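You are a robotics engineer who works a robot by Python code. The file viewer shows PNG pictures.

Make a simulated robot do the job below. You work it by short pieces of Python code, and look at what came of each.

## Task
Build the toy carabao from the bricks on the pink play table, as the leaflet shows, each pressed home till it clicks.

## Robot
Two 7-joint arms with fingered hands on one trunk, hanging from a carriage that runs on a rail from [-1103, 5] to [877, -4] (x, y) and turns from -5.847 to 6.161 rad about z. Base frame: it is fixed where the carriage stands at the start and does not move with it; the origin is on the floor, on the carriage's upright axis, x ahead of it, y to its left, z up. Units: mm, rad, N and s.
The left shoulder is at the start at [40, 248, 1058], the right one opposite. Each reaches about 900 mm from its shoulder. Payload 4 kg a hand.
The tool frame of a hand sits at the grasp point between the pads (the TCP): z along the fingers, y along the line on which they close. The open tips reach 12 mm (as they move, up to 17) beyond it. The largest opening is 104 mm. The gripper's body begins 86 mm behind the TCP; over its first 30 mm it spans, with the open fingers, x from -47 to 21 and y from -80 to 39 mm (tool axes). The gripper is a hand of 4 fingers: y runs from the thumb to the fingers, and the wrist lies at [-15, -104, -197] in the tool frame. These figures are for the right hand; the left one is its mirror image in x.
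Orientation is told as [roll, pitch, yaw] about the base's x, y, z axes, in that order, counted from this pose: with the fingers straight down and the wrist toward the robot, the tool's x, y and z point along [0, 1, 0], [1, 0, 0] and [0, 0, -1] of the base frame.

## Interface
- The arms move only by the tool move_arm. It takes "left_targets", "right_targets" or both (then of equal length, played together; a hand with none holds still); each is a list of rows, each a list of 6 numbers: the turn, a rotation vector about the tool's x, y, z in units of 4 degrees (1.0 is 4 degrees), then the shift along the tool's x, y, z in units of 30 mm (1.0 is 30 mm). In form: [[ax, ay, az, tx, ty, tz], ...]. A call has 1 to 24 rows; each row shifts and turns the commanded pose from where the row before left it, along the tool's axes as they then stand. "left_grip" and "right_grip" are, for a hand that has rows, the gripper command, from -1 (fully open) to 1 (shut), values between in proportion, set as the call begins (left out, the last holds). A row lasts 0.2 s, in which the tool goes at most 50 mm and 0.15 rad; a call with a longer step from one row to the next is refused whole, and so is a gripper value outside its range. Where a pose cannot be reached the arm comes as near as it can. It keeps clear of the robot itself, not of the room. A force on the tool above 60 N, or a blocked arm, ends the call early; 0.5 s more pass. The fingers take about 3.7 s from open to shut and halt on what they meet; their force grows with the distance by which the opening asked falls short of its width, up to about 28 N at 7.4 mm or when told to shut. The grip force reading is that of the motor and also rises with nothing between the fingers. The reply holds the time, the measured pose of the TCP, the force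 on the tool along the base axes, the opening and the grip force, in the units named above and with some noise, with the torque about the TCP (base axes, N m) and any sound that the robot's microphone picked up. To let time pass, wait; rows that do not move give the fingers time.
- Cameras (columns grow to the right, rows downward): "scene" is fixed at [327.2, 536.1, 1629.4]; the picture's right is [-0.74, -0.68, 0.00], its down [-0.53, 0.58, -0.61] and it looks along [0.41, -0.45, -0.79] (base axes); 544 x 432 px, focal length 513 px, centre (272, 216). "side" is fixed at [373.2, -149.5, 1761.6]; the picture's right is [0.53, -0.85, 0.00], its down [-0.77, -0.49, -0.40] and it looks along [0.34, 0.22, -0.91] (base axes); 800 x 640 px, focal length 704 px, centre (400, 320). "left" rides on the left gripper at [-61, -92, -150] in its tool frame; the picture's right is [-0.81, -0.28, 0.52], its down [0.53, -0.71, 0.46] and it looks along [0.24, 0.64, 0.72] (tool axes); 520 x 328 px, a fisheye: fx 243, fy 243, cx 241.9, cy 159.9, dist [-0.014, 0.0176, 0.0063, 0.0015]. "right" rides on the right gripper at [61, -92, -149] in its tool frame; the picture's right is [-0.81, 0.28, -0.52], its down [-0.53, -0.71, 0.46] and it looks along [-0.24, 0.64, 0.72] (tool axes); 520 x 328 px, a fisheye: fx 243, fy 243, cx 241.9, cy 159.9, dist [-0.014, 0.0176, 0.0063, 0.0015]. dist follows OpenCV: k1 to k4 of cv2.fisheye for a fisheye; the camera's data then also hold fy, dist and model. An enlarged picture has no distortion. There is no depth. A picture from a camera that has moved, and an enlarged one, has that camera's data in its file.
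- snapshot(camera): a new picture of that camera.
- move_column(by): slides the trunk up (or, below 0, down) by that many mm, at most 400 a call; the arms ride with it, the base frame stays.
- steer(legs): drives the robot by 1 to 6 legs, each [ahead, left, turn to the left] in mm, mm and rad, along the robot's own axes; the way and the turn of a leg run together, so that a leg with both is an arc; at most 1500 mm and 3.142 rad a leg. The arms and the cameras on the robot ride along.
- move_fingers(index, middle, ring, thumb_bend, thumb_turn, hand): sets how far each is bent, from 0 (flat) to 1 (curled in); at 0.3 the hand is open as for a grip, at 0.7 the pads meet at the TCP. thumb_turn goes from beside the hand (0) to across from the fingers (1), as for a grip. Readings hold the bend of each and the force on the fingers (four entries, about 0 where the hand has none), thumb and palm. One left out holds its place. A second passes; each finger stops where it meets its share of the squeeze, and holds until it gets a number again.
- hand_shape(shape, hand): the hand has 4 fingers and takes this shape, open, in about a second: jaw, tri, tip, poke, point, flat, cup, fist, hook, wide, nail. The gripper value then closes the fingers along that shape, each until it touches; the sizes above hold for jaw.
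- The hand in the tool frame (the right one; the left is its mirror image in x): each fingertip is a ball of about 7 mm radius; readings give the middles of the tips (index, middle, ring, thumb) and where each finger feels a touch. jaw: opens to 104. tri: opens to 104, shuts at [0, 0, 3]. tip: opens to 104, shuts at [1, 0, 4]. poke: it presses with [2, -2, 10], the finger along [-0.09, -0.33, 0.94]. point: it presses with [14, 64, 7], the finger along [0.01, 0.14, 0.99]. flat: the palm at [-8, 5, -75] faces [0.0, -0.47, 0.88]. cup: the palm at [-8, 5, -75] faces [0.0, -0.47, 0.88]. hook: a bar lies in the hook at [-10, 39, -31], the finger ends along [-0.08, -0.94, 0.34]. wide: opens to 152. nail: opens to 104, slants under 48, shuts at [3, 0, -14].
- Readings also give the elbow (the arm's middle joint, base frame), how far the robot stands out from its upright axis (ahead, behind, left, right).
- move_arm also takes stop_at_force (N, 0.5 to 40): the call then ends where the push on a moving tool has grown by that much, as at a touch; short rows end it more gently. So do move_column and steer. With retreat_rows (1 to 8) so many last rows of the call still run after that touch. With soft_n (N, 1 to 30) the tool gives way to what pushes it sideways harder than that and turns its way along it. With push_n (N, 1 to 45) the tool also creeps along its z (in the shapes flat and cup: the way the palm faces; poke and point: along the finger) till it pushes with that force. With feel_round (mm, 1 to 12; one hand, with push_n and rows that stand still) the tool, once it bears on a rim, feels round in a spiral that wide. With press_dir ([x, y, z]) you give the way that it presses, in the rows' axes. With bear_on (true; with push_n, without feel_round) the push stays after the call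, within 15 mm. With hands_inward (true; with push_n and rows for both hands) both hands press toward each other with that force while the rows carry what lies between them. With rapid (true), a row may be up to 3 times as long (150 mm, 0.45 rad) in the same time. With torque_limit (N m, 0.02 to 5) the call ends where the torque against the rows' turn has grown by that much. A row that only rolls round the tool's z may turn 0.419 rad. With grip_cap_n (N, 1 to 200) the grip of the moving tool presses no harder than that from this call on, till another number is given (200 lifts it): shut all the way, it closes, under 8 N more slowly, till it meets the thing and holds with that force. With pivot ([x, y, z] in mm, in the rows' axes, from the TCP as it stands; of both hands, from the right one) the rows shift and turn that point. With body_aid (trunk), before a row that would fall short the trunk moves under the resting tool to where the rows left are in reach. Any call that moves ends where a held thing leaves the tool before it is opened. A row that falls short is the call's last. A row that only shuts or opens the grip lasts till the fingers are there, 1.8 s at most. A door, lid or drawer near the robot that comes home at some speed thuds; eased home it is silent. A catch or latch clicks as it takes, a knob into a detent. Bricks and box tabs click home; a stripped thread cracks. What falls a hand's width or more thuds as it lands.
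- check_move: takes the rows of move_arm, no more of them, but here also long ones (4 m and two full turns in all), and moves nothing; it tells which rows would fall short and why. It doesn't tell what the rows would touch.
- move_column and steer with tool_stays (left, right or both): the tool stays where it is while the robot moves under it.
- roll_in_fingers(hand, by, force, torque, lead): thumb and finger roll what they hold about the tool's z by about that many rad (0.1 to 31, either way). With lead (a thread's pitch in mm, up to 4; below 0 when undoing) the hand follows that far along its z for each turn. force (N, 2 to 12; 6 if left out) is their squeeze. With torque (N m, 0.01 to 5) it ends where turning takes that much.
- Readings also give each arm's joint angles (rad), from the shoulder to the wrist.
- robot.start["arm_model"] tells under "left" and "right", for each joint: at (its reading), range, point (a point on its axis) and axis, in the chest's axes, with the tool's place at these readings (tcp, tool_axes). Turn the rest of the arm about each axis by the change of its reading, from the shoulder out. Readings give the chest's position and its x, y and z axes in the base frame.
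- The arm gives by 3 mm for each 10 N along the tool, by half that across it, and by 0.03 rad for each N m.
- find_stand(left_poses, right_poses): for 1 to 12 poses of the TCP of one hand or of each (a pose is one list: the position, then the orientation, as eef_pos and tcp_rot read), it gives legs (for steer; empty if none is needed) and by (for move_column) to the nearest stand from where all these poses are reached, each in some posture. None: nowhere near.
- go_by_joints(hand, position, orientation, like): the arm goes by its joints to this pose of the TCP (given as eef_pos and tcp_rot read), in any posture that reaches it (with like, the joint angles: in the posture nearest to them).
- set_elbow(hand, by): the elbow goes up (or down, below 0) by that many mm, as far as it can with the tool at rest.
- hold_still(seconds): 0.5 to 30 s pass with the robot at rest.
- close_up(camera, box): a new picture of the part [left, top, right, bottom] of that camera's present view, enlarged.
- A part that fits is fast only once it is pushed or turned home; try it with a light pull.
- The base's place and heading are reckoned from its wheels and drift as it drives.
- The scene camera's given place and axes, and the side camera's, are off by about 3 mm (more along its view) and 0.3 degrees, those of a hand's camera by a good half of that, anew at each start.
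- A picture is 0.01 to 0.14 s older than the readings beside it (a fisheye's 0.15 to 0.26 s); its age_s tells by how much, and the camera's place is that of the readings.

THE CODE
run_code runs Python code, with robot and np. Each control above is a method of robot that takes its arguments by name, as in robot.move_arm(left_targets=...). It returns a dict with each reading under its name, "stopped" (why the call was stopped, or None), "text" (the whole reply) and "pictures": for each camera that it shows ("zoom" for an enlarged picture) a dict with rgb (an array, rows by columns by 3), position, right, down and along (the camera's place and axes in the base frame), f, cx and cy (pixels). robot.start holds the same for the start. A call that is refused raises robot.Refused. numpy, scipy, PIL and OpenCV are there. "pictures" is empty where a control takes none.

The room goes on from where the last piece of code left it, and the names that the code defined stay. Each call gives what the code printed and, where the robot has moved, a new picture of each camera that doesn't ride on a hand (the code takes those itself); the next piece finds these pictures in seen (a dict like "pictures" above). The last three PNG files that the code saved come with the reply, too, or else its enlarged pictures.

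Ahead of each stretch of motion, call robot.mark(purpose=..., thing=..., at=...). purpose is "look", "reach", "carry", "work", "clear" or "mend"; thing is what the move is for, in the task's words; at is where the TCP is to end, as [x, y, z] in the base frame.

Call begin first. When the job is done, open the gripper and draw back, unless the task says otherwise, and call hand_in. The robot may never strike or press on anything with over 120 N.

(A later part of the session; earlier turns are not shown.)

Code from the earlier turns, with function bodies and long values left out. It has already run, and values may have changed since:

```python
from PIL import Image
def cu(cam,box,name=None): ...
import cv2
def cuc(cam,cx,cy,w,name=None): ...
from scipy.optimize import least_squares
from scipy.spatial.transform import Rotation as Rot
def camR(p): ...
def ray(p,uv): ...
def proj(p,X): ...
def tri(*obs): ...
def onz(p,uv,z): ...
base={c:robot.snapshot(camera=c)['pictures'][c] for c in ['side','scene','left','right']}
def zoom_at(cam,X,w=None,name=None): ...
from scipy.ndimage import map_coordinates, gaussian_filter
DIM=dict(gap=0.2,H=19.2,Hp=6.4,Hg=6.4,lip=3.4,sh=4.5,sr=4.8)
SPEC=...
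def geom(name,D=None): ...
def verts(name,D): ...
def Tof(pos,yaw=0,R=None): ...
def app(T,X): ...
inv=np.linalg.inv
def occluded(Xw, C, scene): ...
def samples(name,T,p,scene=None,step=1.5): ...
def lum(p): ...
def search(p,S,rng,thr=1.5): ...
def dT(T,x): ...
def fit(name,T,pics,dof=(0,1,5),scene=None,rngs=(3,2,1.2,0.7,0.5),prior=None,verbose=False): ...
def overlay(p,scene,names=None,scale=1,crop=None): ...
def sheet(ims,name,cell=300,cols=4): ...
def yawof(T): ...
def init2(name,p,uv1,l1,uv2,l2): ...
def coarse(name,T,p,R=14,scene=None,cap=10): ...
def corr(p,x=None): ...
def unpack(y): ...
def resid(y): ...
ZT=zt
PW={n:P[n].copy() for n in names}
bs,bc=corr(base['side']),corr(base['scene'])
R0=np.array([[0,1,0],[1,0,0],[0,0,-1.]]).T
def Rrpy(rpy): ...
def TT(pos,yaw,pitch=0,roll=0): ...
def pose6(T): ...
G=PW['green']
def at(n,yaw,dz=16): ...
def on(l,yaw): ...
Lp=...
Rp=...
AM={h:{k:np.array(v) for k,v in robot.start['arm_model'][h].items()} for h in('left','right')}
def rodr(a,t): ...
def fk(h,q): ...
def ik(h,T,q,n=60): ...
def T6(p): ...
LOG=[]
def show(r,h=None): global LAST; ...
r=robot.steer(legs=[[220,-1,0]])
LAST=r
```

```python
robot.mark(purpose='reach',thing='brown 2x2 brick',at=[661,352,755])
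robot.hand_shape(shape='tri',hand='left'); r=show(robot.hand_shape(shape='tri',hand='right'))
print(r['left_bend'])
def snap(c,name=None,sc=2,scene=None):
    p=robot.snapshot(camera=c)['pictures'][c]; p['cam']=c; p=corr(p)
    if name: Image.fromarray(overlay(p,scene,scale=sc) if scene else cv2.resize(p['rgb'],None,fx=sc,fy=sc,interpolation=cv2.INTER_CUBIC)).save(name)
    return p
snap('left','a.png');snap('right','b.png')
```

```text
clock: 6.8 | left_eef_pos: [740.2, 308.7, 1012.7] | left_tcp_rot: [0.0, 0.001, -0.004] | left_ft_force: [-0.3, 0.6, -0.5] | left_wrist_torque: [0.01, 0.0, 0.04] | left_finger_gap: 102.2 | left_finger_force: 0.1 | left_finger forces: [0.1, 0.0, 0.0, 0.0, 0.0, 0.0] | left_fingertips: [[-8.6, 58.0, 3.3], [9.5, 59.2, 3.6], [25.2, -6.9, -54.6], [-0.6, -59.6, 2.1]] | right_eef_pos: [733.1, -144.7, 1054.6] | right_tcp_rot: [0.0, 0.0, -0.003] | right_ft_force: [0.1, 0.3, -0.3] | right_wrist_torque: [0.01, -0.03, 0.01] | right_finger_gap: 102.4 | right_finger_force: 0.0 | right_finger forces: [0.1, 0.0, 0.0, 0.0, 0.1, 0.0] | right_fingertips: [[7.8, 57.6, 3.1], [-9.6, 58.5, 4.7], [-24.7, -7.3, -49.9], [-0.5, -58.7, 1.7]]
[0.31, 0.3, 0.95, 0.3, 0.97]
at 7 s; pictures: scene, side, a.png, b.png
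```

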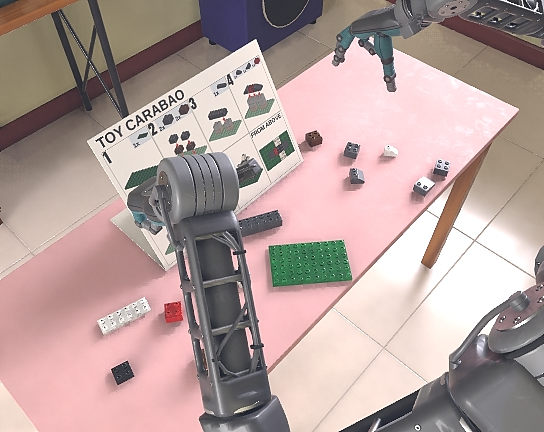

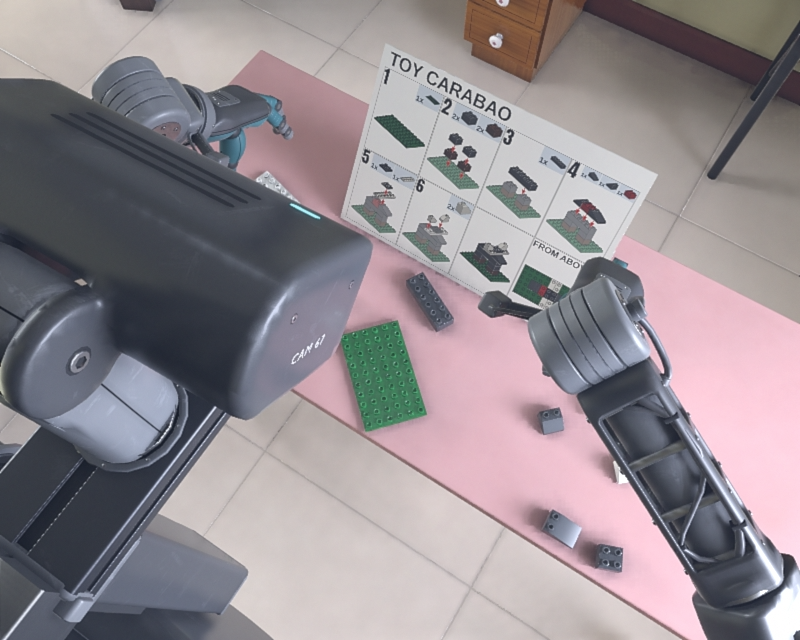

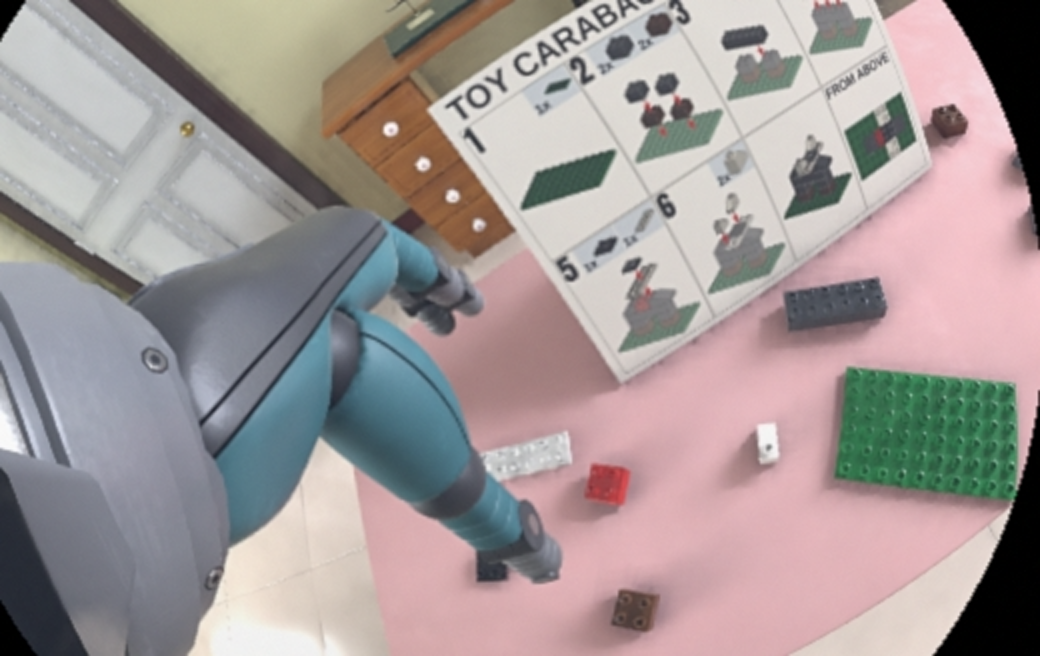

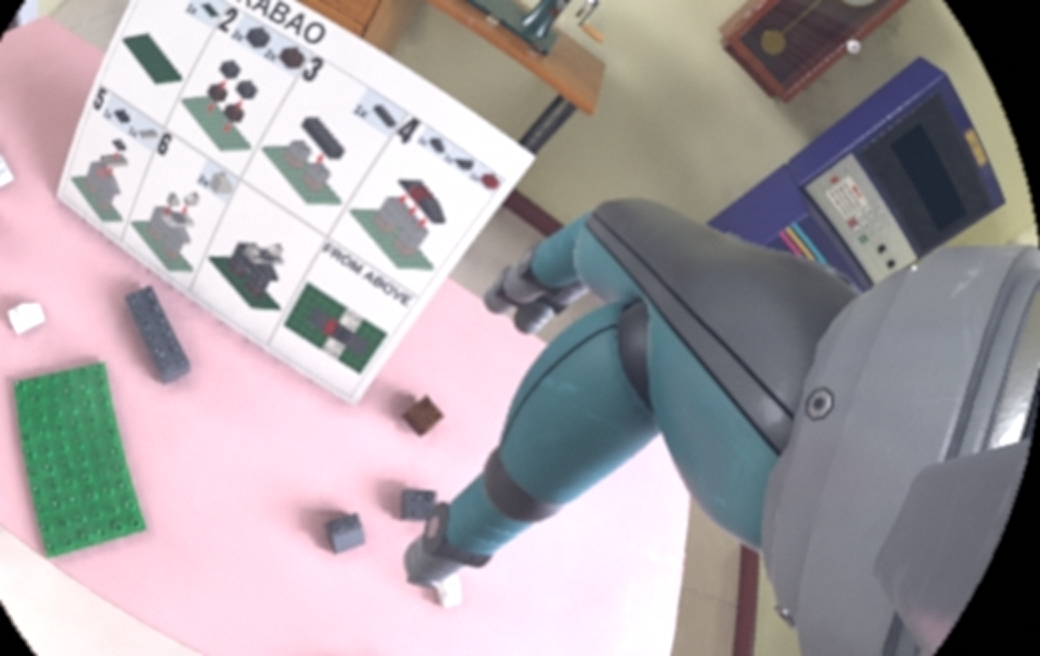

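```python
def zoom(cam,X,w=None,name=None): return corr(zoom_at(cam,X,w,name))
ST=[]  # stations for calibration: (cam, [(name,pic,S,sc)])
def survey(c,nms,store=True,R=8,w=None):
    ims=[];st=[];out={}
    for nm in nms:
        T0=PW[nm]; p=zoom(c,T0[:3,3]+[0,0,10],w or (110 if nm=='green' else None))
        T=coarse(nm,T0,p,R); T,info=fit(nm,T,[p],rngs=(1.5,1,0.6),scene=PW)
        print(c,nm,(T-T0)[:2,3],round(yawof(T)-yawof(T0),1),info); out[nm]=T
        sc=p['f']/((T[:3,3]-p['position'])@p['along'])
        st.append((nm,p,search(p,samples(nm,T,p),max(0.6*sc,1.5)),sc))
        ims.append(overlay(p,{nm:T},[nm],2,25))
    if store: ST.append((c,st))
    return out,ims
o,i1=survey('left',['brownL','red','wsL','long','green','brownR'])
o,i2=survey('right',['brownR','slope2','wsL','long','green'])
sheet(i1+i2,'a.png',220)
```

```text
left brownL [-0.09 -0.63] -0.1 {'n': 151, 'inl': 137, 'med': 0.095}
left red [-0.33 -0.35] -0.4 {'n': 159, 'inl': 148, 'med': 0.091}
left wsL [-0.13  0.23] -0.2 {'n': 122, 'inl': 120, 'med': 0.085}
left long [-0.52  0.42] -0.0 {'n': 250, 'inl': 215, 'med': 0.093}
left green [-4.28  8.85] 0.2 {'n': 459, 'inl': 120, 'med': 0.506}
left brownR [-0.95  1.05] -0.9 {'n': 124, 'inl': 73, 'med': 0.185}
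right brownR [ 0.82 -0.26] -0.0 {'n': 145, 'inl': 109, 'med': 0.107}
right slope2 [ 0.56 -0.2 ] 0.1 {'n': 126, 'inl': 107, 'med': 0.134}
right wsL [1.18 0.85] -0.3 {'n': 88, 'inl': 57, 'med': 0.058}
right long [1.1  0.54] -0.1 {'n': 276, 'inl': 227, 'med': 0.063}
right green [0.7 0.6] -0.1 {'n': 494, 'inl': 234, 'med': 0.325}
at 7 s; pictures: a.png
```

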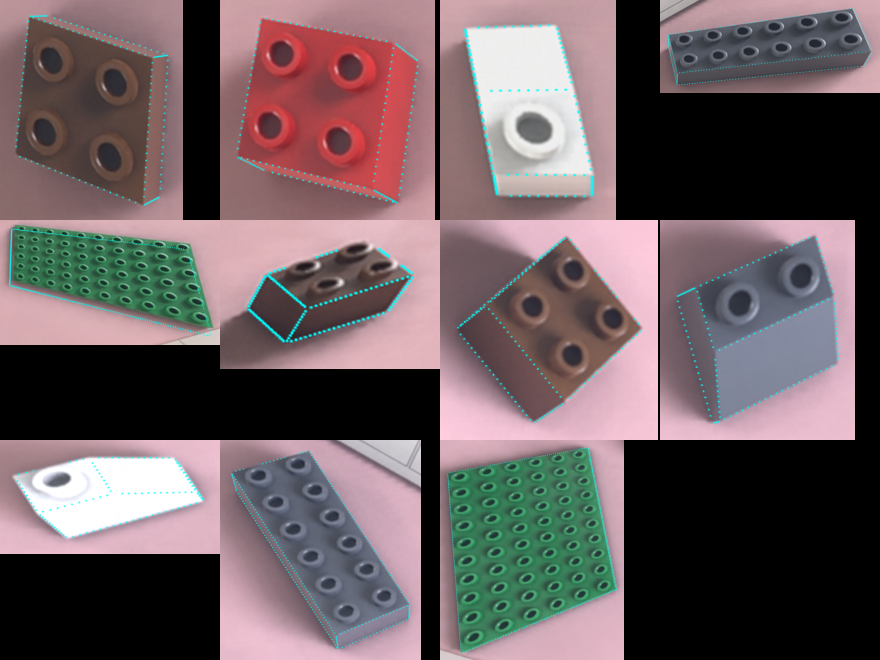

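```python
ST[0][1].pop(4)
from scipy.spatial.transform import Slerp
def cur(h): return Tof(np.array(LAST[h+'_eef_pos'],float),R=Rrpy(LAST[h+'_tcp_rot']))
def hyaw(T): return np.degrees(np.arctan2(T[1,1],T[0,1]))
def gv(gap): return float(np.clip(1-2*gap/103.,-1,1))
def rows_of(Ts):
    out=[]
    for A,B in zip(Ts[:-1],Ts[1:]):
        D=inv(A)@B; out.append([float(v) for v in np.r_[np.degrees(Rot.from_matrix(D[:3,:3]).as_rotvec())/4,D[:3,3]/30]])
    return out
def curve(pts,rad=45):
    pts=[np.array(p,float) for p in pts]; out=[pts[0]]
    for i in range(1,len(pts)-1):
        a,b,c=pts[i-1:i+2]; la,lc=np.linalg.norm(a-b),np.linalg.norm(c-b)
        A=b+(a-b)/la*min(rad,la*0.5); C=b+(c-b)/lc*min(rad,lc*0.5)
        out+=[(1-t)**2*A+2*t*(1-t)*b+t*t*C for t in np.linspace(0,1,20)]
    out=np.array(out+[pts[-1]]); s=np.r_[0,np.cumsum(np.linalg.norm(np.diff(out,axis=0),axis=1)+1e-9)]
    return out,s
def path(A,B,via=(),n=None,v=36,turn=(0,1),dyaw=None):
    C,s=curve([A[:3,3],*via,B[:3,3]]); L=s[-1]
    if dyaw is None: dyaw=(hyaw(B)-hyaw(A)+180)%360-180
    Rz=lambda a:Rot.from_euler('z',a,degrees=True).as_matrix()
    rest=Rot.from_matrix((Rz(dyaw)@A[:3,:3]).T@B[:3,:3]).as_rotvec()
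    def mk(n):
        t=np.linspace(0,1,n+1); u=0.35*t+0.65*(3*t*t-2*t**3); w=np.clip((t-turn[0])/(turn[1]-turn[0]),0,1); w=0.6*w+0.4*(3*w*w-2*w**3)
        return [Tof([np.interp(ui*L,s,C[:,k]) for k in range(3)],R=Rz(dyaw*wi)@A[:3,:3]@Rot.from_rotvec(rest*wi).as_matrix()) for ui,wi in zip(u,w)]
    if n: return mk(n)
    for n in range(2,80):
        Ts=mk(n); r=np.array(rows_of(Ts))
        if np.linalg.norm(r[:,3:],axis=1).max()*30<v and np.radians(np.linalg.norm(r[:,:3],axis=1).max()*4)<0.14: return Ts
def plan(**spec):
    # spec: hand=dict(B=,via=,...)
    n=max(len(path(cur(h),**s))-1 for h,s in spec.items())
    return {h+'_targets':rows_of(path(cur(h),**{**s,'n':n})) for h,s in spec.items()}
def grasp_T(nm,yaw_hint,dz,off=(0,0),sym=90):
    y=yawof(PW[nm])+90; y+=np.round((yaw_hint-y)/sym)*sym
    return TT(app(PW[nm],[off[0],off[1],dz]),y)
TL=grasp_T('brownL',-35,52); TR=grasp_T('brownR',-23,52)
pl_=plan(left=dict(B=TL,via=[TL[:3,3]+[0,0,50]]),right=dict(B=TR,via=[TR[:3,3]+[-15,-5,60]]))
print(len(pl_['left_targets']),robot.check_move(**pl_)['text'])
```

```text
12 every row is in reach
left fingertips at the last pose, as now bent (base frame): [[704.0, 312.0, 787.0], [715.0, 326.0, 786.0], [670.0, 376.0, 845.0], [612.0, 386.0, 788.0]]
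right fingertips at the last pose, as now bent (base frame): [[938.0, -226.0, 788.0], [932.0, -242.0, 787.0], [865.0, -231.0, 842.0], [827.0, -187.0, 789.0]]
at 7 s; pictures: scene, side
```

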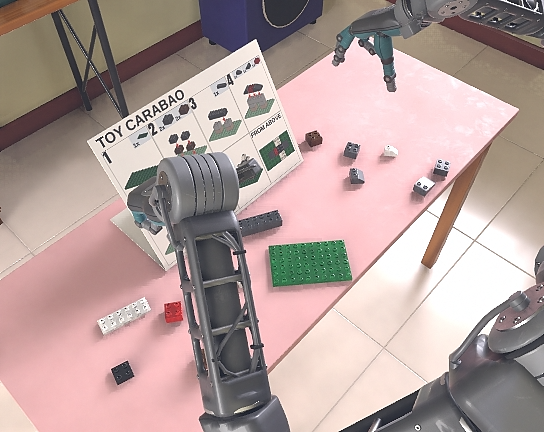

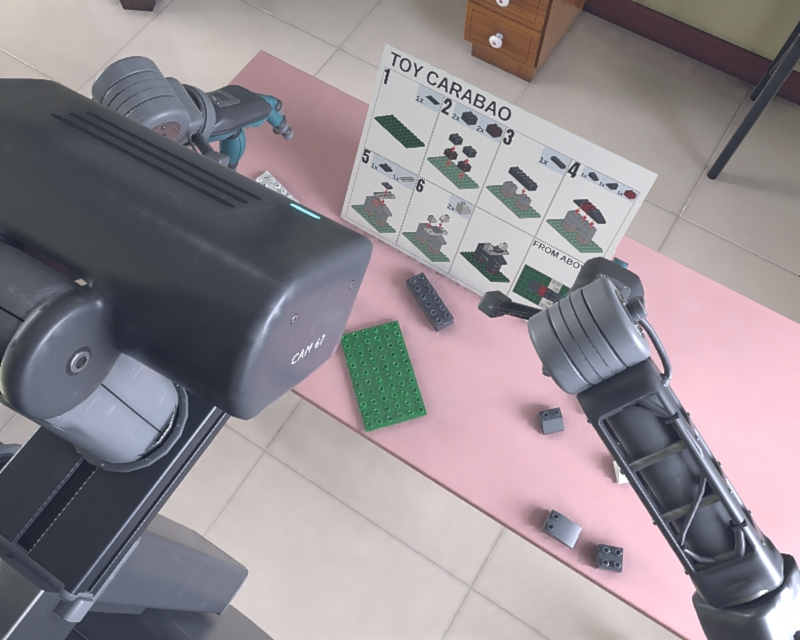

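```python
robot.mark(purpose='reach',thing='the two brown 2x2 bricks',at=[661,352,757])
r=show(robot.move_arm(**pl_,left_grip=gv(48),right_grip=gv(48)))
print(TL[:3,3],hyaw(TL),hyaw(cur('left')),TR[:3,3],hyaw(TR),hyaw(cur('right')))
snap('left','a.png');snap('right','b.png')
o,i1=survey('left',['brownL','wsL','long'],R=4)
o,i2=survey('right',['brownR'],R=4)
sheet([zoom('left',cur('left')[:3,3]-[0,0,20],130)['rgb'],zoom('right',cur('right')[:3,3]-[0,0,20],130)['rgb']]+i1+i2,'c.png',400,3)
```

```text
clock: 9.9 | left_eef_pos: [662.2, 351.7, 789.1] | left_tcp_rot: [0.0, 0.0, -0.603] | left_ft_force: [-0.4, 1.0, 0.2] | left_wrist_torque: [0.02, -0.04, -0.01] | left_finger_gap: 47.3 | left_finger_force: 0.2 | left_finger forces: [0.0, 0.0, 0.0, 0.0, 0.2, 0.0] | left_fingertips: [[-8.0, 31.8, 4.0], [8.2, 31.0, 2.6], [25.2, -6.9, -54.6], [0.5, -32.5, 2.5]] | right_eef_pos: [881.2, -210.1, 791.3] | right_tcp_rot: [0.001, 0.004, -0.403] | right_ft_force: [1.1, 0.2, 1.1] | right_wrist_torque: [-0.01, -0.01, 0.03] | right_finger_gap: 46.9 | right_finger_force: 0.1 | right_finger forces: [0.0, 0.0, 0.0, 0.0, 0.0, 0.1] | right_fingertips: [[7.4, 30.7, 3.1], [-8.9, 31.3, 2.7], [-25.3, -7.1, -54.9], [0.1, -31.8, 2.8]] | left joints allow a turn about the tool's z of: [2.967, -2.618] | right joints allow a turn about the tool's z of: [1.222, -1.92]
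[660.64 351.8  790.51] -34.83080279618384 -34.54935504638864 [ 882.05 -211.47  790.51] -23.234163918437588 -23.090199143772182
left brownL [-0.72 -1.15] -0.1 {'n': 136, 'inl': 116, 'med': 0.048}
left wsL [-0.17 -1.15] 0.3 {'n': 106, 'inl': 105, 'med': 0.038}
left long [ 0.09 -1.23] 0.0 {'n': 198, 'inl': 195, 'med': 0.05}
right brownR [-0.69 -0.38] -0.3 {'n': 125, 'inl': 101, 'med': 0.071}
at 10 s; pictures: scene, side, a.png, b.png, c.png
```

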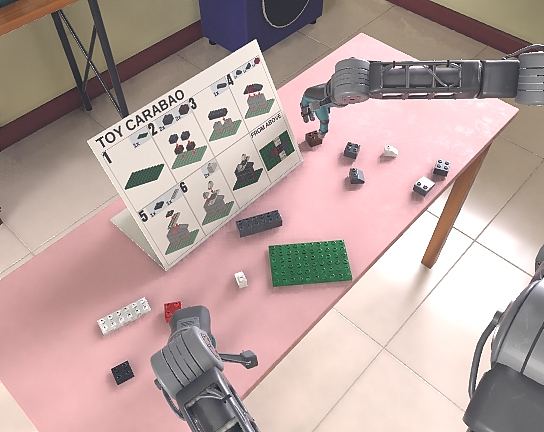

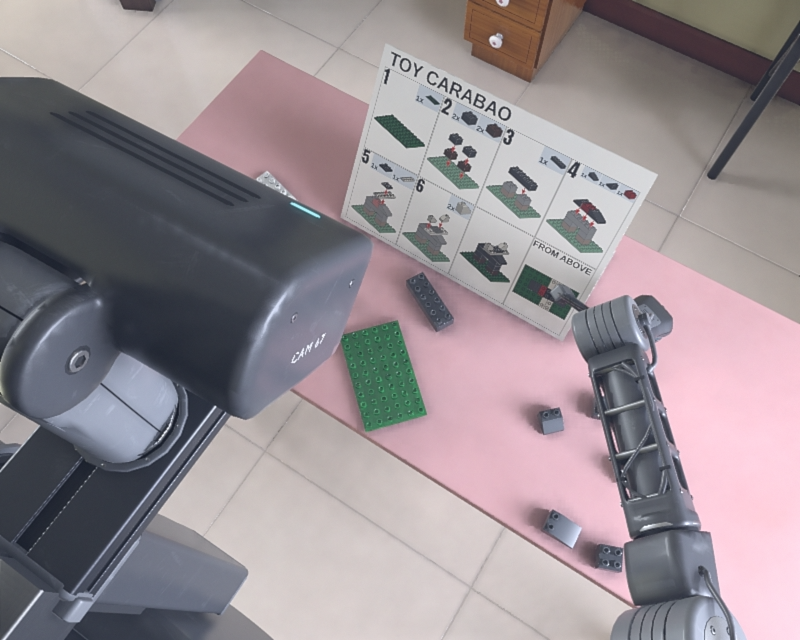

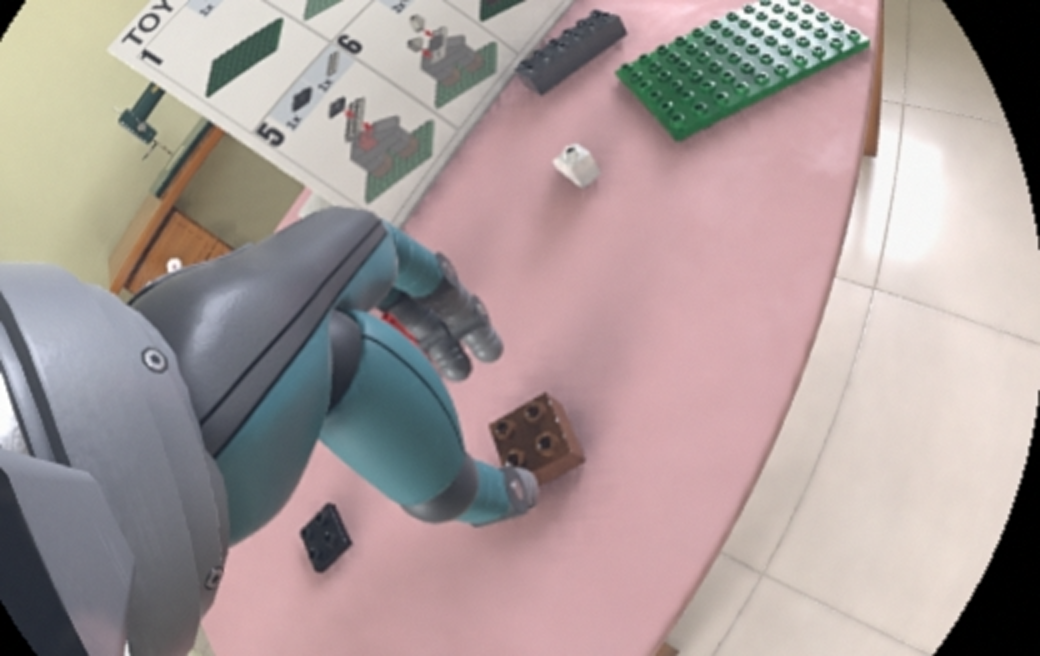

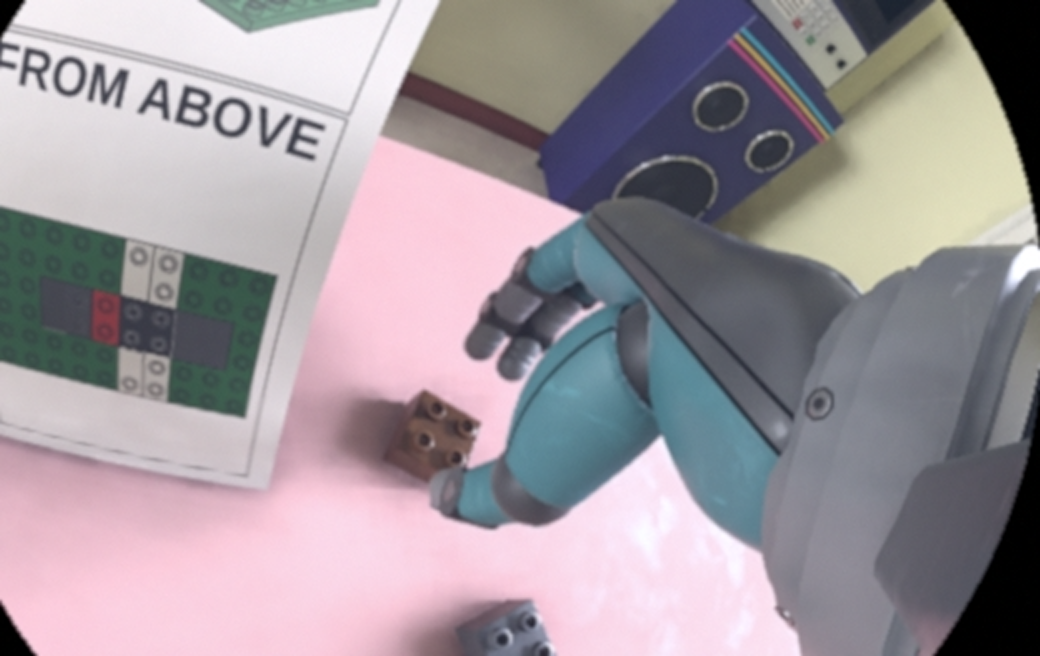

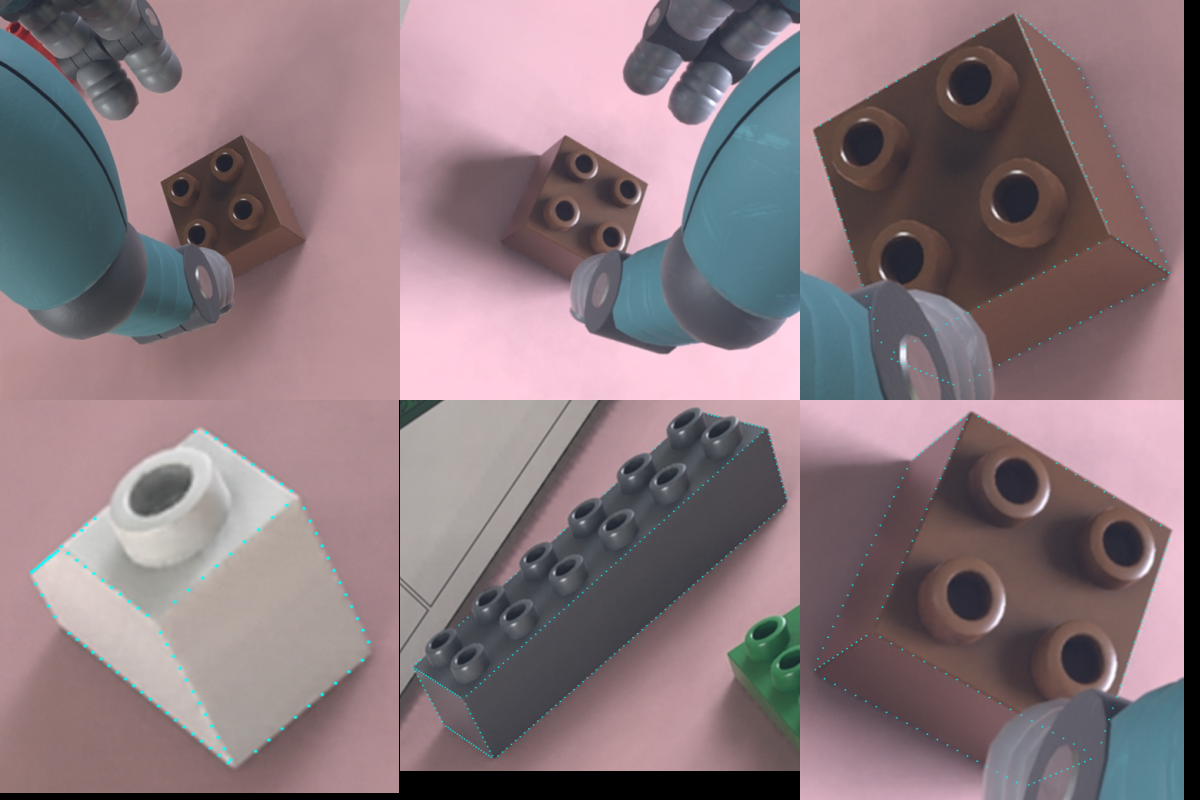

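```python
TL=grasp_T('brownL',-35,16.5); TR=grasp_T('brownR',-23,16.5)
TL[:2,3]+=[-0.7,-1.1]; TR[:2,3]+=[-0.7,-0.4]
r=show(robot.move_arm(**plan(left=dict(B=TL,n=4),right=dict(B=TR,n=4))))
Z=[[0.]*6]
r=show(robot.move_arm(left_targets=Z,right_targets=Z,left_grip=1,right_grip=1))
ims=[]
for h,nm in(('left','brownL'),('right','brownR')):
    p=zoom(h,cur(h)[:3,3]-[0,0,6],100)
    T=coarse(nm,PW[nm],p,4); T,info=fit(nm,T,[p],rngs=(1.5,1,0.6)); T6_,info6=fit(nm,T,[p],dof=range(6),rngs=(0.8,0.5,0.4))
    print(nm,(inv(cur(h))@T)[:3,3],yawof(T)-hyaw(cur(h)),info,(inv(cur(h))@T6_)[:3,3],Rot.from_matrix(T6_[:3,:3]).as_euler('xyz',degrees=True),info6)
    ims.append(overlay(p,{nm:T6_},[nm],2))
sheet(ims,'a.png',600,2)
```

```text
clock: 11.0 | left_eef_pos: [660.3, 350.7, 756.5] | left_tcp_rot: [0.002, 0.001, -0.611] | left_ft_force: [-0.6, 0.1, -0.6] | left_wrist_torque: [-0.01, 0.02, -0.01] | left_finger_gap: 47.3 | left_finger_force: 0.0 | left_finger forces: [0.0, 0.0, 0.0, 0.0, 0.0, 0.1] | left_fingertips: [[-8.0, 31.8, 4.0], [8.2, 31.0, 2.6], [25.2, -6.9, -54.6], [0.5, -32.5, 2.5]] | right_eef_pos: [883.4, -213.9, 755.8] | right_tcp_rot: [-0.001, -0.005, -0.403] | right_ft_force: [-0.5, 0.1, -0.1] | right_wrist_torque: [0.02, -0.02, -0.02] | right_finger_gap: 46.9 | right_finger_force: 0.1 | right_finger forces: [0.0, 0.1, 0.1, 0.0, 0.0, 0.1] | right_fingertips: [[7.4, 30.7, 3.1], [-8.9, 31.3, 2.7], [-25.3, -7.1, -54.9], [0.1, -31.8, 2.8]] | left joints allow a turn about the tool's z of: [2.967, -2.443] | right joints allow a turn about the tool's z of: [1.047, -1.745]
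clock: 12.7 | left_eef_pos: [660.2, 350.7, 756.6] | left_tcp_rot: [0.002, 0.001, -0.611] | left_ft_force: [-0.4, -0.6, 0.7] | left_mean force: [0.08, -0.07, 0.14] | left_wrist_torque: [0.02, 0.03, 0.0] | left_finger_gap: 22.6 | left_finger_force: 28.0 | left_finger forces: [14.1, 12.7, 0.0, 0.0, 26.8, 0.0] | left_fingertips: [[-8.9, 20.0, 3.9], [8.4, 20.0, 3.2], [25.1, -6.8, -61.3], [0.0, -20.4, 2.8]] | left_touch: [[-8.4, 16.1, 4.0], [8.4, 16.6, 4.3], -, [0.2, -15.8, 2.7]] | right_eef_pos: [883.3, -214.4, 755.9] | right_tcp_rot: [-0.001, -0.005, -0.403] | right_ft_force: [-0.5, 0.0, 0.1] | right_mean force: [-0.16, 0.14, 0.15] | right_wrist_torque: [-0.04, 0.02, -0.01] | right_finger_gap: 23.7 | right_finger_force: 28.4 | right_finger forces: [15.3, 11.9, 0.0, 0.0, 27.1, 0.1] | right_fingertips: [[8.6, 19.6, 4.0], [-9.3, 21.0, 3.2], [-25.4, -6.6, -60.5], [-0.5, -20.0, 3.0]] | right_touch: [[9.0, 15.2, 4.2], [-9.7, 16.3, 2.5], -, [0.0, -14.8, 2.6]] | left joints allow a turn about the tool's z of: [2.967, -2.443] | right joints allow a turn about the tool's z of: [1.047, -1.745]
brownL [ 0.72  1.15 18.09] 90.32271915981522 {'n': 94, 'inl': 89, 'med': 0.045} [ 0.67  1.03 18.05] [ 0.33  0.13 55.33] {'n': 92, 'inl': 91, 'med': 0.027}
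brownR [ 2.47 -0.49 17.39] 90.89047901628386 {'n': 100, 'inl': 70, 'med': 0.148} [ 2.16 -0.5  17.55] [ 1.28  1.09 67.85] {'n': 99, 'inl': 94, 'med': 0.041}
at 13 s; pictures: scene, side, a.png
```

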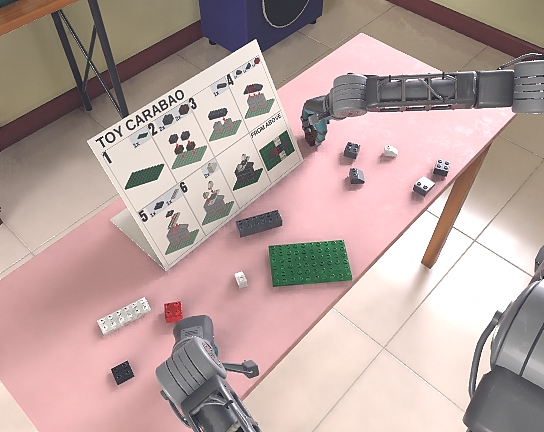

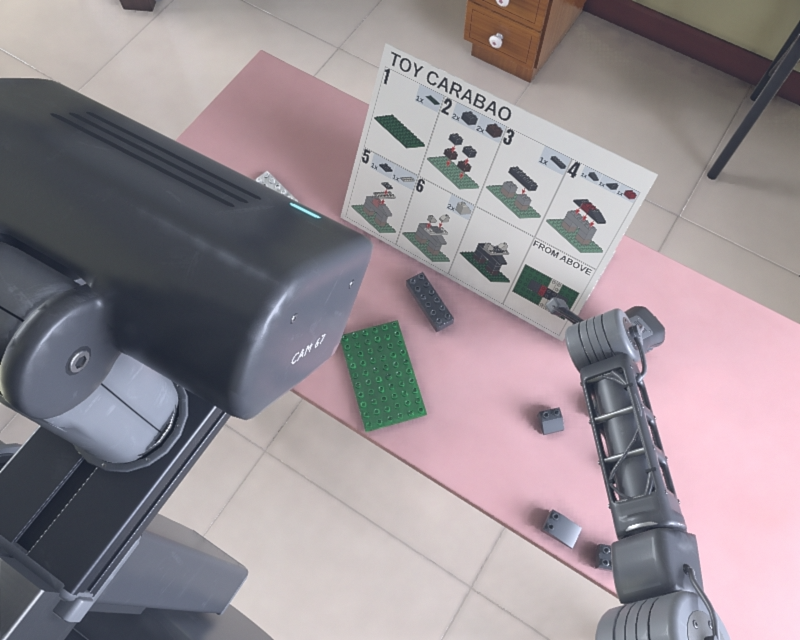

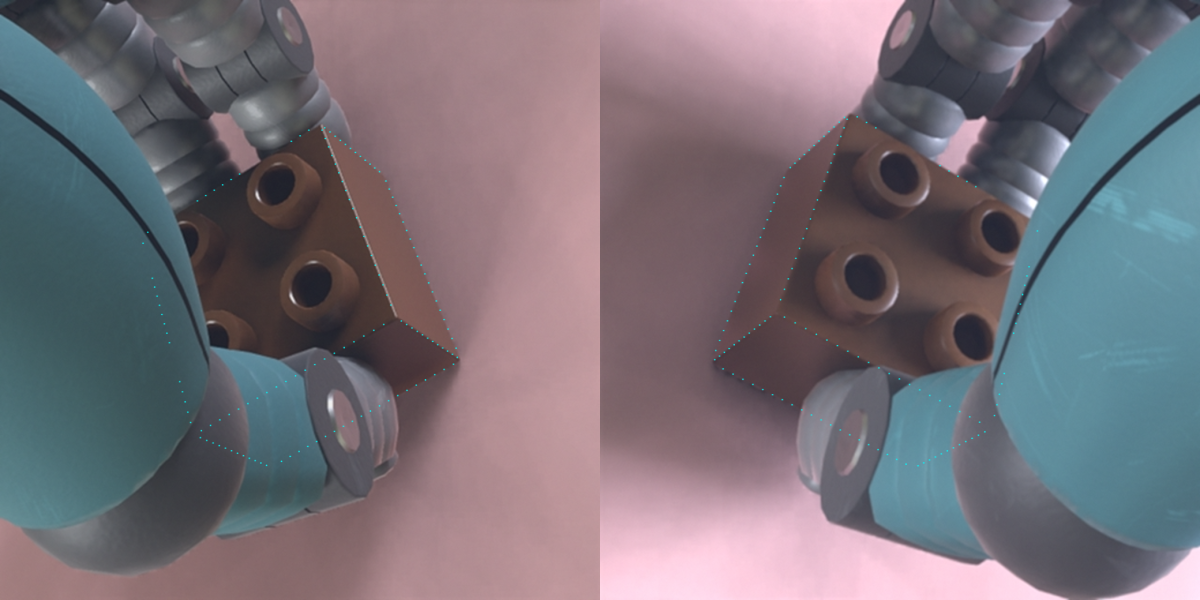

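```python
INH={'right':inv(cur('right'))@T6_}
p=zoom('left',cur('left')[:3,3]-[0,0,6],100); T,_=fit('brownL',coarse('brownL',PW['brownL'],p,4),[p],rngs=(1.5,1,0.6)); T,_=fit('brownL',T,[p],dof=range(6),rngs=(0.8,0.5,0.4)); INH['left']=inv(cur('left'))@T
LOC={'brownR':([-32,0,6.4],0),'brownL':([32,0,6.4],0),'greyA':([-32,0,25.6],0),'greyB':([32,0,25.6],0),'long':([0,0,44.8],0),
'slope2':([-32,0,64],180),'red':([0,0,64],0),'slope3':([40,0,64],0),'white':([16,0,83.2],90),'black':([16,0,89.6],0),'wsL':([8,32,89.6],-90),'wsR':([8,-32,89.6],90)}
def goalB(nm,h,yaw_hint,up=0,G=None):
    G=PW['green'] if G is None else G
    nx,ny,k=SPEC[nm]; opts=[0] if k=='s' else ([0,90,180,270] if nx==ny else [0,180])
    c=[G@Tof(np.array(LOC[nm][0])+[0,0,up],LOC[nm][1]+o) for o in opts]
    return min(c,key=lambda B:abs((hyaw(B@inv(INH[h]))-yaw_hint+180)%360-180))
CMD={h:cur(h) for h in('left','right')}
def rowT(r): return Tof(np.array(r[3:])*30,R=Rot.from_rotvec(np.radians(np.array(r[:3])*4)).as_matrix())
def plan(**spec):
    n=max(len(path(CMD[h],**s))-1 for h,s in spec.items())
    return {h+'_targets':rows_of(path(CMD[h],**{**s,'n':n})) for h,s in spec.items()}
def diff(A,B): return np.r_[A[:3,3]-B[:3,3],np.degrees(Rot.from_matrix(A[:3,:3]@B[:3,:3].T).as_rotvec())]
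def brief(r,hs):
    global LAST
    LAST=r; LOG.append({k:v for k,v in r.items() if k!='pictures'})
    known=('clock','left_','right_','trunk travel','robot x','stands out','chest','left joints','right joints')
    extra=[l for l in r['text'].split('\n') if not l.startswith(known)]
    for h in hs:
        print('t=%.1f'%r['clock'],h,np.array(r[h+'_eef_pos']),'rpy',np.degrees(r[h+'_tcp_rot']).round(1),'F',r[h+'_ft_force'],r.get(h+'_mean force',''),'gap',r[h+'_finger_gap'],'grip',r[h+'_finger_force'],'off cmd',diff(cur(h),CMD[h]).round(1),'touch',r.get(h+'_touch',''))
    if extra or r['stopped']: print('   >>',r['stopped'],extra)
    return r
def mv(pl,**kw):
    r=robot.move_arm(**pl,**kw); hs=[h for h in CMD if h+'_targets' in pl]
    for h in hs:
        for row in pl[h+'_targets']: CMD[h]=CMD[h]@rowT(row)
    brief(r,hs)
    if r['stopped'] or 'push_n' in kw or 'soft_n' in kw:
        for h in hs: CMD[h]=cur(h)
    return r
def chk(pl):
    t=robot.check_move(**pl)['text']; ok=t.startswith('every row is in reach')
    if not ok: print(t)
    return ok
B=goalB('brownR','right',48,10)@inv(INH['right']); print(pose6(B))
pl_=plan(right=dict(B=B,via=[CMD['right'][:3,3]+[-5,0,62],[740,-120,825],B[:3,3]+[0,0,45]]))
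if chk(pl_):
    robot.mark(purpose='carry',thing='brown 2x2 brick, rear leg',at=(B[:3,3]-[0,0,10]).tolist())
    mv(pl_)
    snap('right','a.png')
    X=app(cur('right')@INH['right'],[0,0,5])
    sheet([zoom(c,X,w)['rgb'] for c,w in(('right',130),('side',100),('scene',80))],'b.png',600,3)
```

```text
[639.6962874835823, 42.78269100888089, 772.4158396932057, 0.018417648650216834, -0.026985748113495855, 0.8264183260329108]
t=16.6 right [641.6  46.5 773.7] rpy [ 1.  -1.4 46.9] F [-0.8, 0.0, 0.5]  gap 23.8 grip 27.6 off cmd [ 1.9  3.7  1.3 -0.1  0.1 -0.5] touch [[7.3, 15.9, 4.4], [-9.3, 16.2, 2.8], None, [-0.8, -14.6, 3.0]]
at 17 s; pictures: scene, side, a.png, b.png
```

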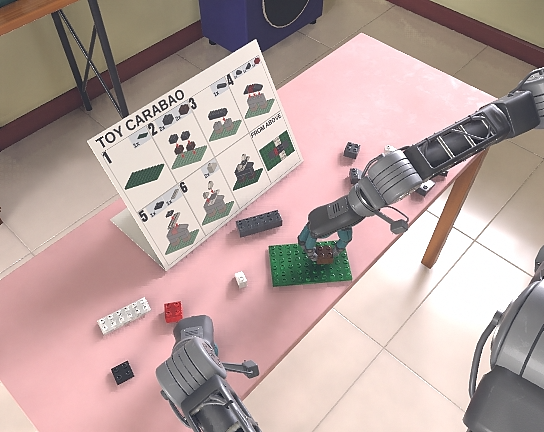

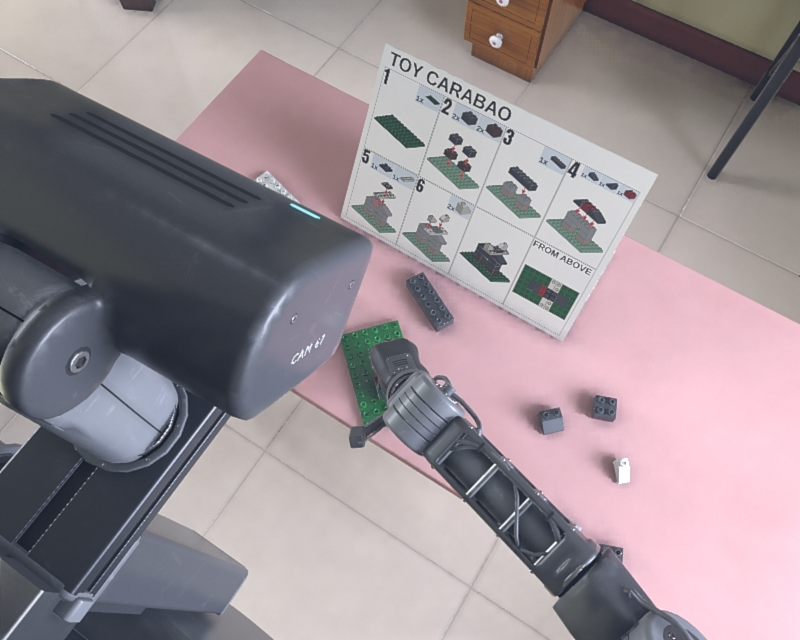

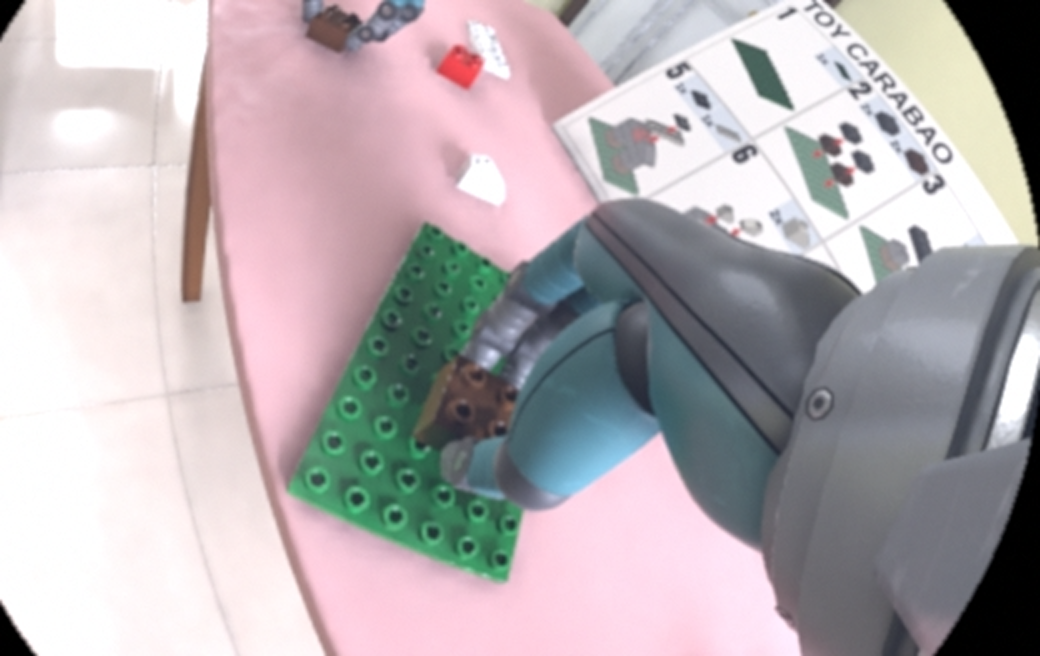

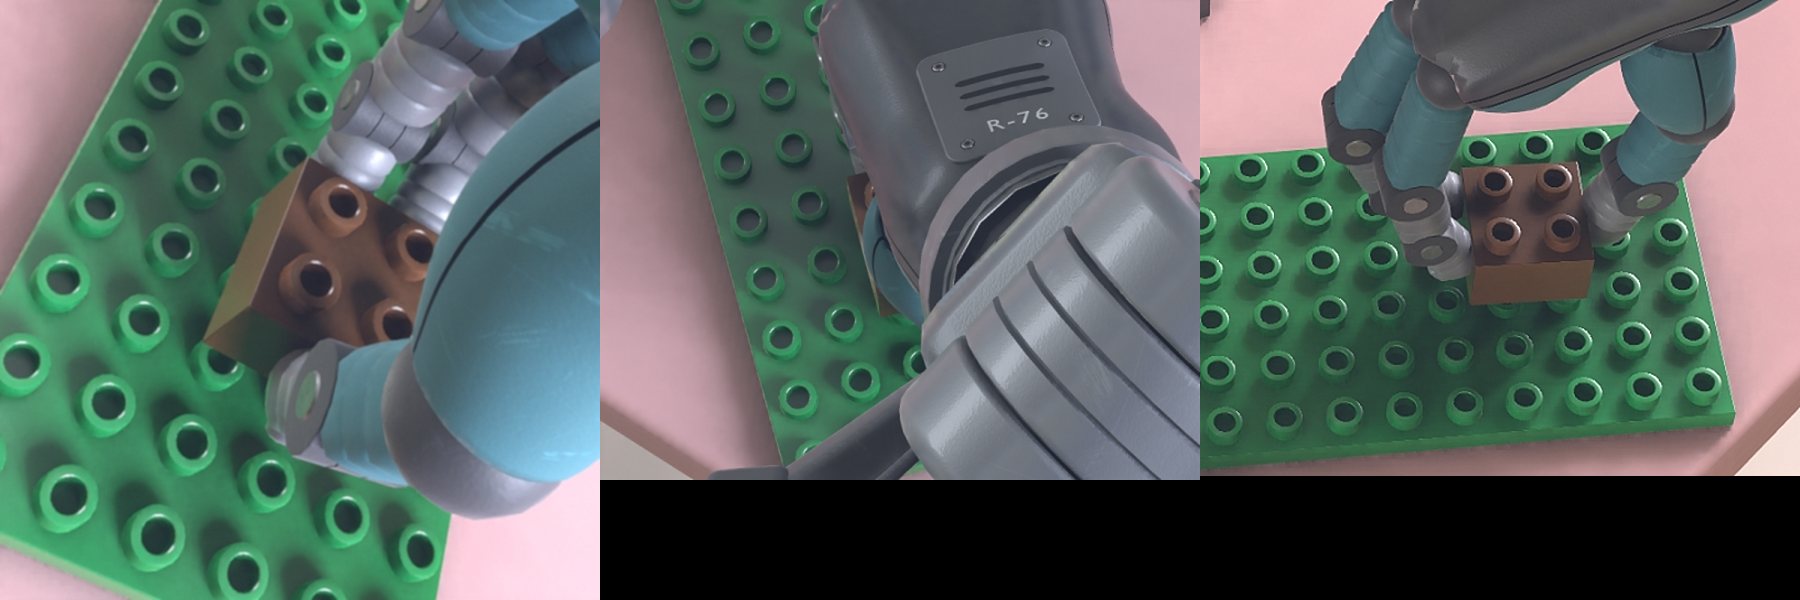

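```python
DIM.update(ri=2.9,hi=4.2)
def occluded(Xw,C,scene):
    occ=np.zeros(len(Xw),bool)
    for nm,T in scene.items():
        if np.linalg.norm(T[:3,3]-Xw.mean(0))>200: continue
        g=geom(nm); Ti=inv(T); X=app(Ti,Xw); c=app(Ti,C); d=c-X; d/=np.linalg.norm(d,axis=1)[:,None]
        t0=np.zeros(len(X)); t1=np.full(len(X),1e9)
        for f,n in zip(g['F'],g['N']):
            off=n@g['V'][f[0]]-0.15; num=off-X@n; den=d@n
            with np.errstate(divide='ignore',invalid='ignore'): t=num/den
            t1=np.where(den>0,np.minimum(t1,t),t1); t0=np.where(den<0,np.maximum(t0,t),t0)
        occ|=t1>t0+0.3
        low=X[:,2]<g['h']+2
        for zz in np.linspace(g['h'],g['h']+DIM['sh'],3):
            t=(zz-X[:,2])/d[:,2]; Q=X[:,:2]+d[:,:2]*t[:,None]
            dist=np.linalg.norm(Q[:,None]-g['S'][None,:,:2],axis=2).min(1)
            occ|=low&(t>=-1e-6)&(dist<DIM['sr']+0.9)
    return occ
def samples(name,T,p,scene=None,step=1.5,studs=True):
    g=geom(name); c=app(inv(T),p['position']); front=[n@(c-g['V'][f[0]]) for f,n in zip(g['F'],g['N'])]
    X=[];D=[];K=[]
    for (i,j),fs in g['E'].items():
        if max(front[f] for f in fs)<=0: continue
        e=g['V'][j]-g['V'][i]; L=np.linalg.norm(e); e/=L
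        for s in np.arange(1.2,L-1.0,step): X.append(g['V'][i]+e*s);D.append(e);K.append(0)
    if studs:
        for S in g['S']:
            for a in np.arange(0,2*np.pi-1e-6,2*np.pi/(8 if name=='green' else 12)):
                X.append(S+[DIM['ri']*np.cos(a),DIM['ri']*np.sin(a),DIM['hi']]);D.append([-np.sin(a),np.cos(a),0]);K.append(1)
    X=np.array(X);D=np.array(D);K=np.array(K);Xw=app(T,X)
    sc=dict(scene or {}); sc[name]=T
    ok=~occluded(Xw,np.array(p['position']),sc)
    uv=proj(p,Xw); t=proj(p,app(T,X+0.1*D))-uv; t/=np.linalg.norm(t,axis=1)[:,None]
    H,W=p['rgb'].shape[:2]; ok&=(uv[:,0]>6)&(uv[:,0]<W-6)&(uv[:,1]>6)&(uv[:,1]<H-6)
    if 'mask' not in p:
        c3=gaussian_filter(p['rgb'].astype(float),(1,1,0)); m=(c3[...,2]>c3[...,0]*1.3+4)&(c3[...,1]>c3[...,0]*1.22+3)&(c3[...,2]>c3[...,1]*0.95)
        p['mask']=cv2.dilate(cv2.morphologyEx(m.astype(np.uint8),cv2.MORPH_OPEN,np.ones((5,5))),np.ones((13,13)))>0
    ok&=~p['mask'][np.clip(uv[:,1].astype(int),0,H-1),np.clip(uv[:,0].astype(int),0,W-1)]
    return dict(s=K[ok],K=K[ok],X=X[ok],uv=uv[ok],t=t[ok],n=np.c_[-t[ok,1],t[ok,0]])
def search(p,S,rng,thr=1.2):
    L=lum(p); offs=np.arange(-rng-1,rng+1.01,0.25); prof=0
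    for a in (-2,-1,0,1,2):
        P=S['uv'][:,None]+S['n'][:,None]*offs[None,:,None]+a*(S['t']*np.where(S['K']==1,0.4,1)[:,None])[:,None]-0.5
        prof=prof+map_coordinates(L,[P[...,1],P[...,0]],order=1,mode='nearest')/5
    Gs=(prof[:,6:]-prof[:,:-6])/1.5; G=np.where(S['K'][:,None]==1,np.maximum(Gs,0),np.abs(Gs)); o=offs[3:-3]
    pk=(G[:,1:-1]>=G[:,2:])&(G[:,1:-1]>=G[:,:-2])
    sc=np.where(pk,np.minimum(G[:,1:-1],20)**0.8*np.exp(-0.5*(o[1:-1]/(rng*0.8))**2),0)
    k=sc.argmax(1)+1; r=np.arange(len(k)); a,b,c=G[r,k-1],G[r,k],G[r,k+1]
    d=o[k]+0.25*np.clip(0.5*(a-c)/np.minimum(a-2*b+c,-1e-9),-1,1)
    ok=(b>thr)&(sc.max(1)>0)
    out={k_:v[ok] for k_,v in S.items()}; out['m']=(S['uv']+S['n']*d[:,None])[ok]; out['g']=b[ok]; out['d']=d[ok]
    return out
def gfit(parts,pics,dof=range(6),scene=None,rngs=(2,1.3,0.8,0.5,0.4),w=(.05,.05,.05,.05,.05,.05)):
    # rigid fit of a group of parts; returns world transform M
    dof=list(dof); c0=np.mean([T[:3,3] for T in parts.values()],0); C=Tof(c0); x=np.zeros(6); w=np.array(w)
    Mx=lambda x:dT(C,x)@inv(C)
    for rg in rngs:
        M=Mx(x); now={n:M@T for n,T in parts.items()}; sc_all={**(scene or {}),**now}; obs=[]
        for p in pics:
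            sc=p['f']/((c0-p['position'])@p['along']); XS=[];MS=[];NS=[]
            for n in parts:
                S=samples(n,now[n],p,sc_all)
                if len(S['s'])==0: continue
                S=search(p,S,max(rg*sc,1.5)); XS.append(app(parts[n],S['X']));MS.append(S['m']);NS.append(S['n'])
            if XS and sum(map(len,XS)): obs.append((p,np.concatenate(XS),np.concatenate(MS),np.concatenate(NS),sc))
        def res(y,split=False):
            x=np.zeros(6); x[dof]=y; M=Mx(x)
            r=[((proj(p,app(M,X))-m)*n).sum(1)/sc for p,X,m,n,sc in obs]
            if split: return r
            fs=max(0.12,rg*0.25); e=np.concatenate(r)/fs
            return np.r_[np.sign(e)*np.sqrt(np.log1p(e*e))*fs,y*w[dof]]
        s=least_squares(res,x[dof],method='lm'); x[dof]=s.x
    return Mx(x),x,['%d/%d'%((np.abs(r)<0.25).sum(),len(r)) for r in res(x[dof],True)]
pw=zoom('right',app(PW['green'],[-20,10,6]),190)
ps=zoom('scene',app(PW['green'],[0,0,20]),100)
for ri in (2.7,2.9,3.1):
  for hi in (3.6,4.0,4.4):
    DIM.update(ri=ri,hi=hi)
    print(ri,hi,gfit({'green':PW['green']},[pw],rngs=(2,1,0.5))[1:],gfit({'green':PW['green']},[ps],dof=(0,1,5),rngs=(1,0.5))[1:])
```

```text
2.7 3.6 (array([ 1.38,  0.38, -2.89, -1.5 , -2.65, -0.13]), ['276/434']) (array([ 0.03, -0.21,  0.  ,  0.  ,  0.  ,  0.01]), ['471/740'])
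2.7 4.0 (array([ 1.4 ,  0.39, -3.02, -1.57, -2.66, -0.13]), ['277/436']) (array([ 0.05, -0.11,  0.  ,  0.  ,  0.  ,  0.02]), ['515/744'])
2.7 4.4 (array([ 1.41,  0.37, -3.36, -1.83, -2.57, -0.15]), ['283/436']) (array([ 0.07, -0.08,  0.  ,  0.  ,  0.  ,  0.01]), ['513/744'])
2.9 3.6 (array([ 1.41,  0.37, -2.88, -1.52, -2.75, -0.14]), ['264/431']) (array([ 0.05, -0.34,  0.  ,  0.  ,  0.  , -0.03]), ['564/745'])
2.9 4.0 (array([ 1.4 ,  0.37, -3.06, -1.6 , -2.6 , -0.14]), ['272/431']) (array([-0.01, -0.22,  0.  ,  0.  ,  0.  , -0.01]), ['612/741'])
2.9 4.4 (array([ 1.41,  0.35, -3.33, -1.78, -2.47, -0.15]), ['273/430']) (array([-0.09, -0.09,  0.  ,  0.  ,  0.  ,  0.  ]), ['581/748'])
3.1 3.6 (array([ 1.45,  0.39, -2.99, -1.6 , -2.88, -0.15]), ['258/425']) (array([ 0.08, -0.24,  0.  ,  0.  ,  0.  , -0.01]), ['495/747'])
3.1 4.0 (array([ 1.43,  0.37, -3.17, -1.71, -2.72, -0.15]), ['257/424']) (array([ 0.03, -0.16,  0.  ,  0.  ,  0.  ,  0.01]), ['565/750'])
3.1 4.4 (array([ 1.44,  0.36, -3.35, -1.84, -2.63, -0.16]), ['261/427']) (array([-0.02, -0.09,  0.  ,  0.  ,  0.  ,  0.01]), ['537/752'])
at 17 s; pictures: 172_zoom.png, 173_zoom.png
```

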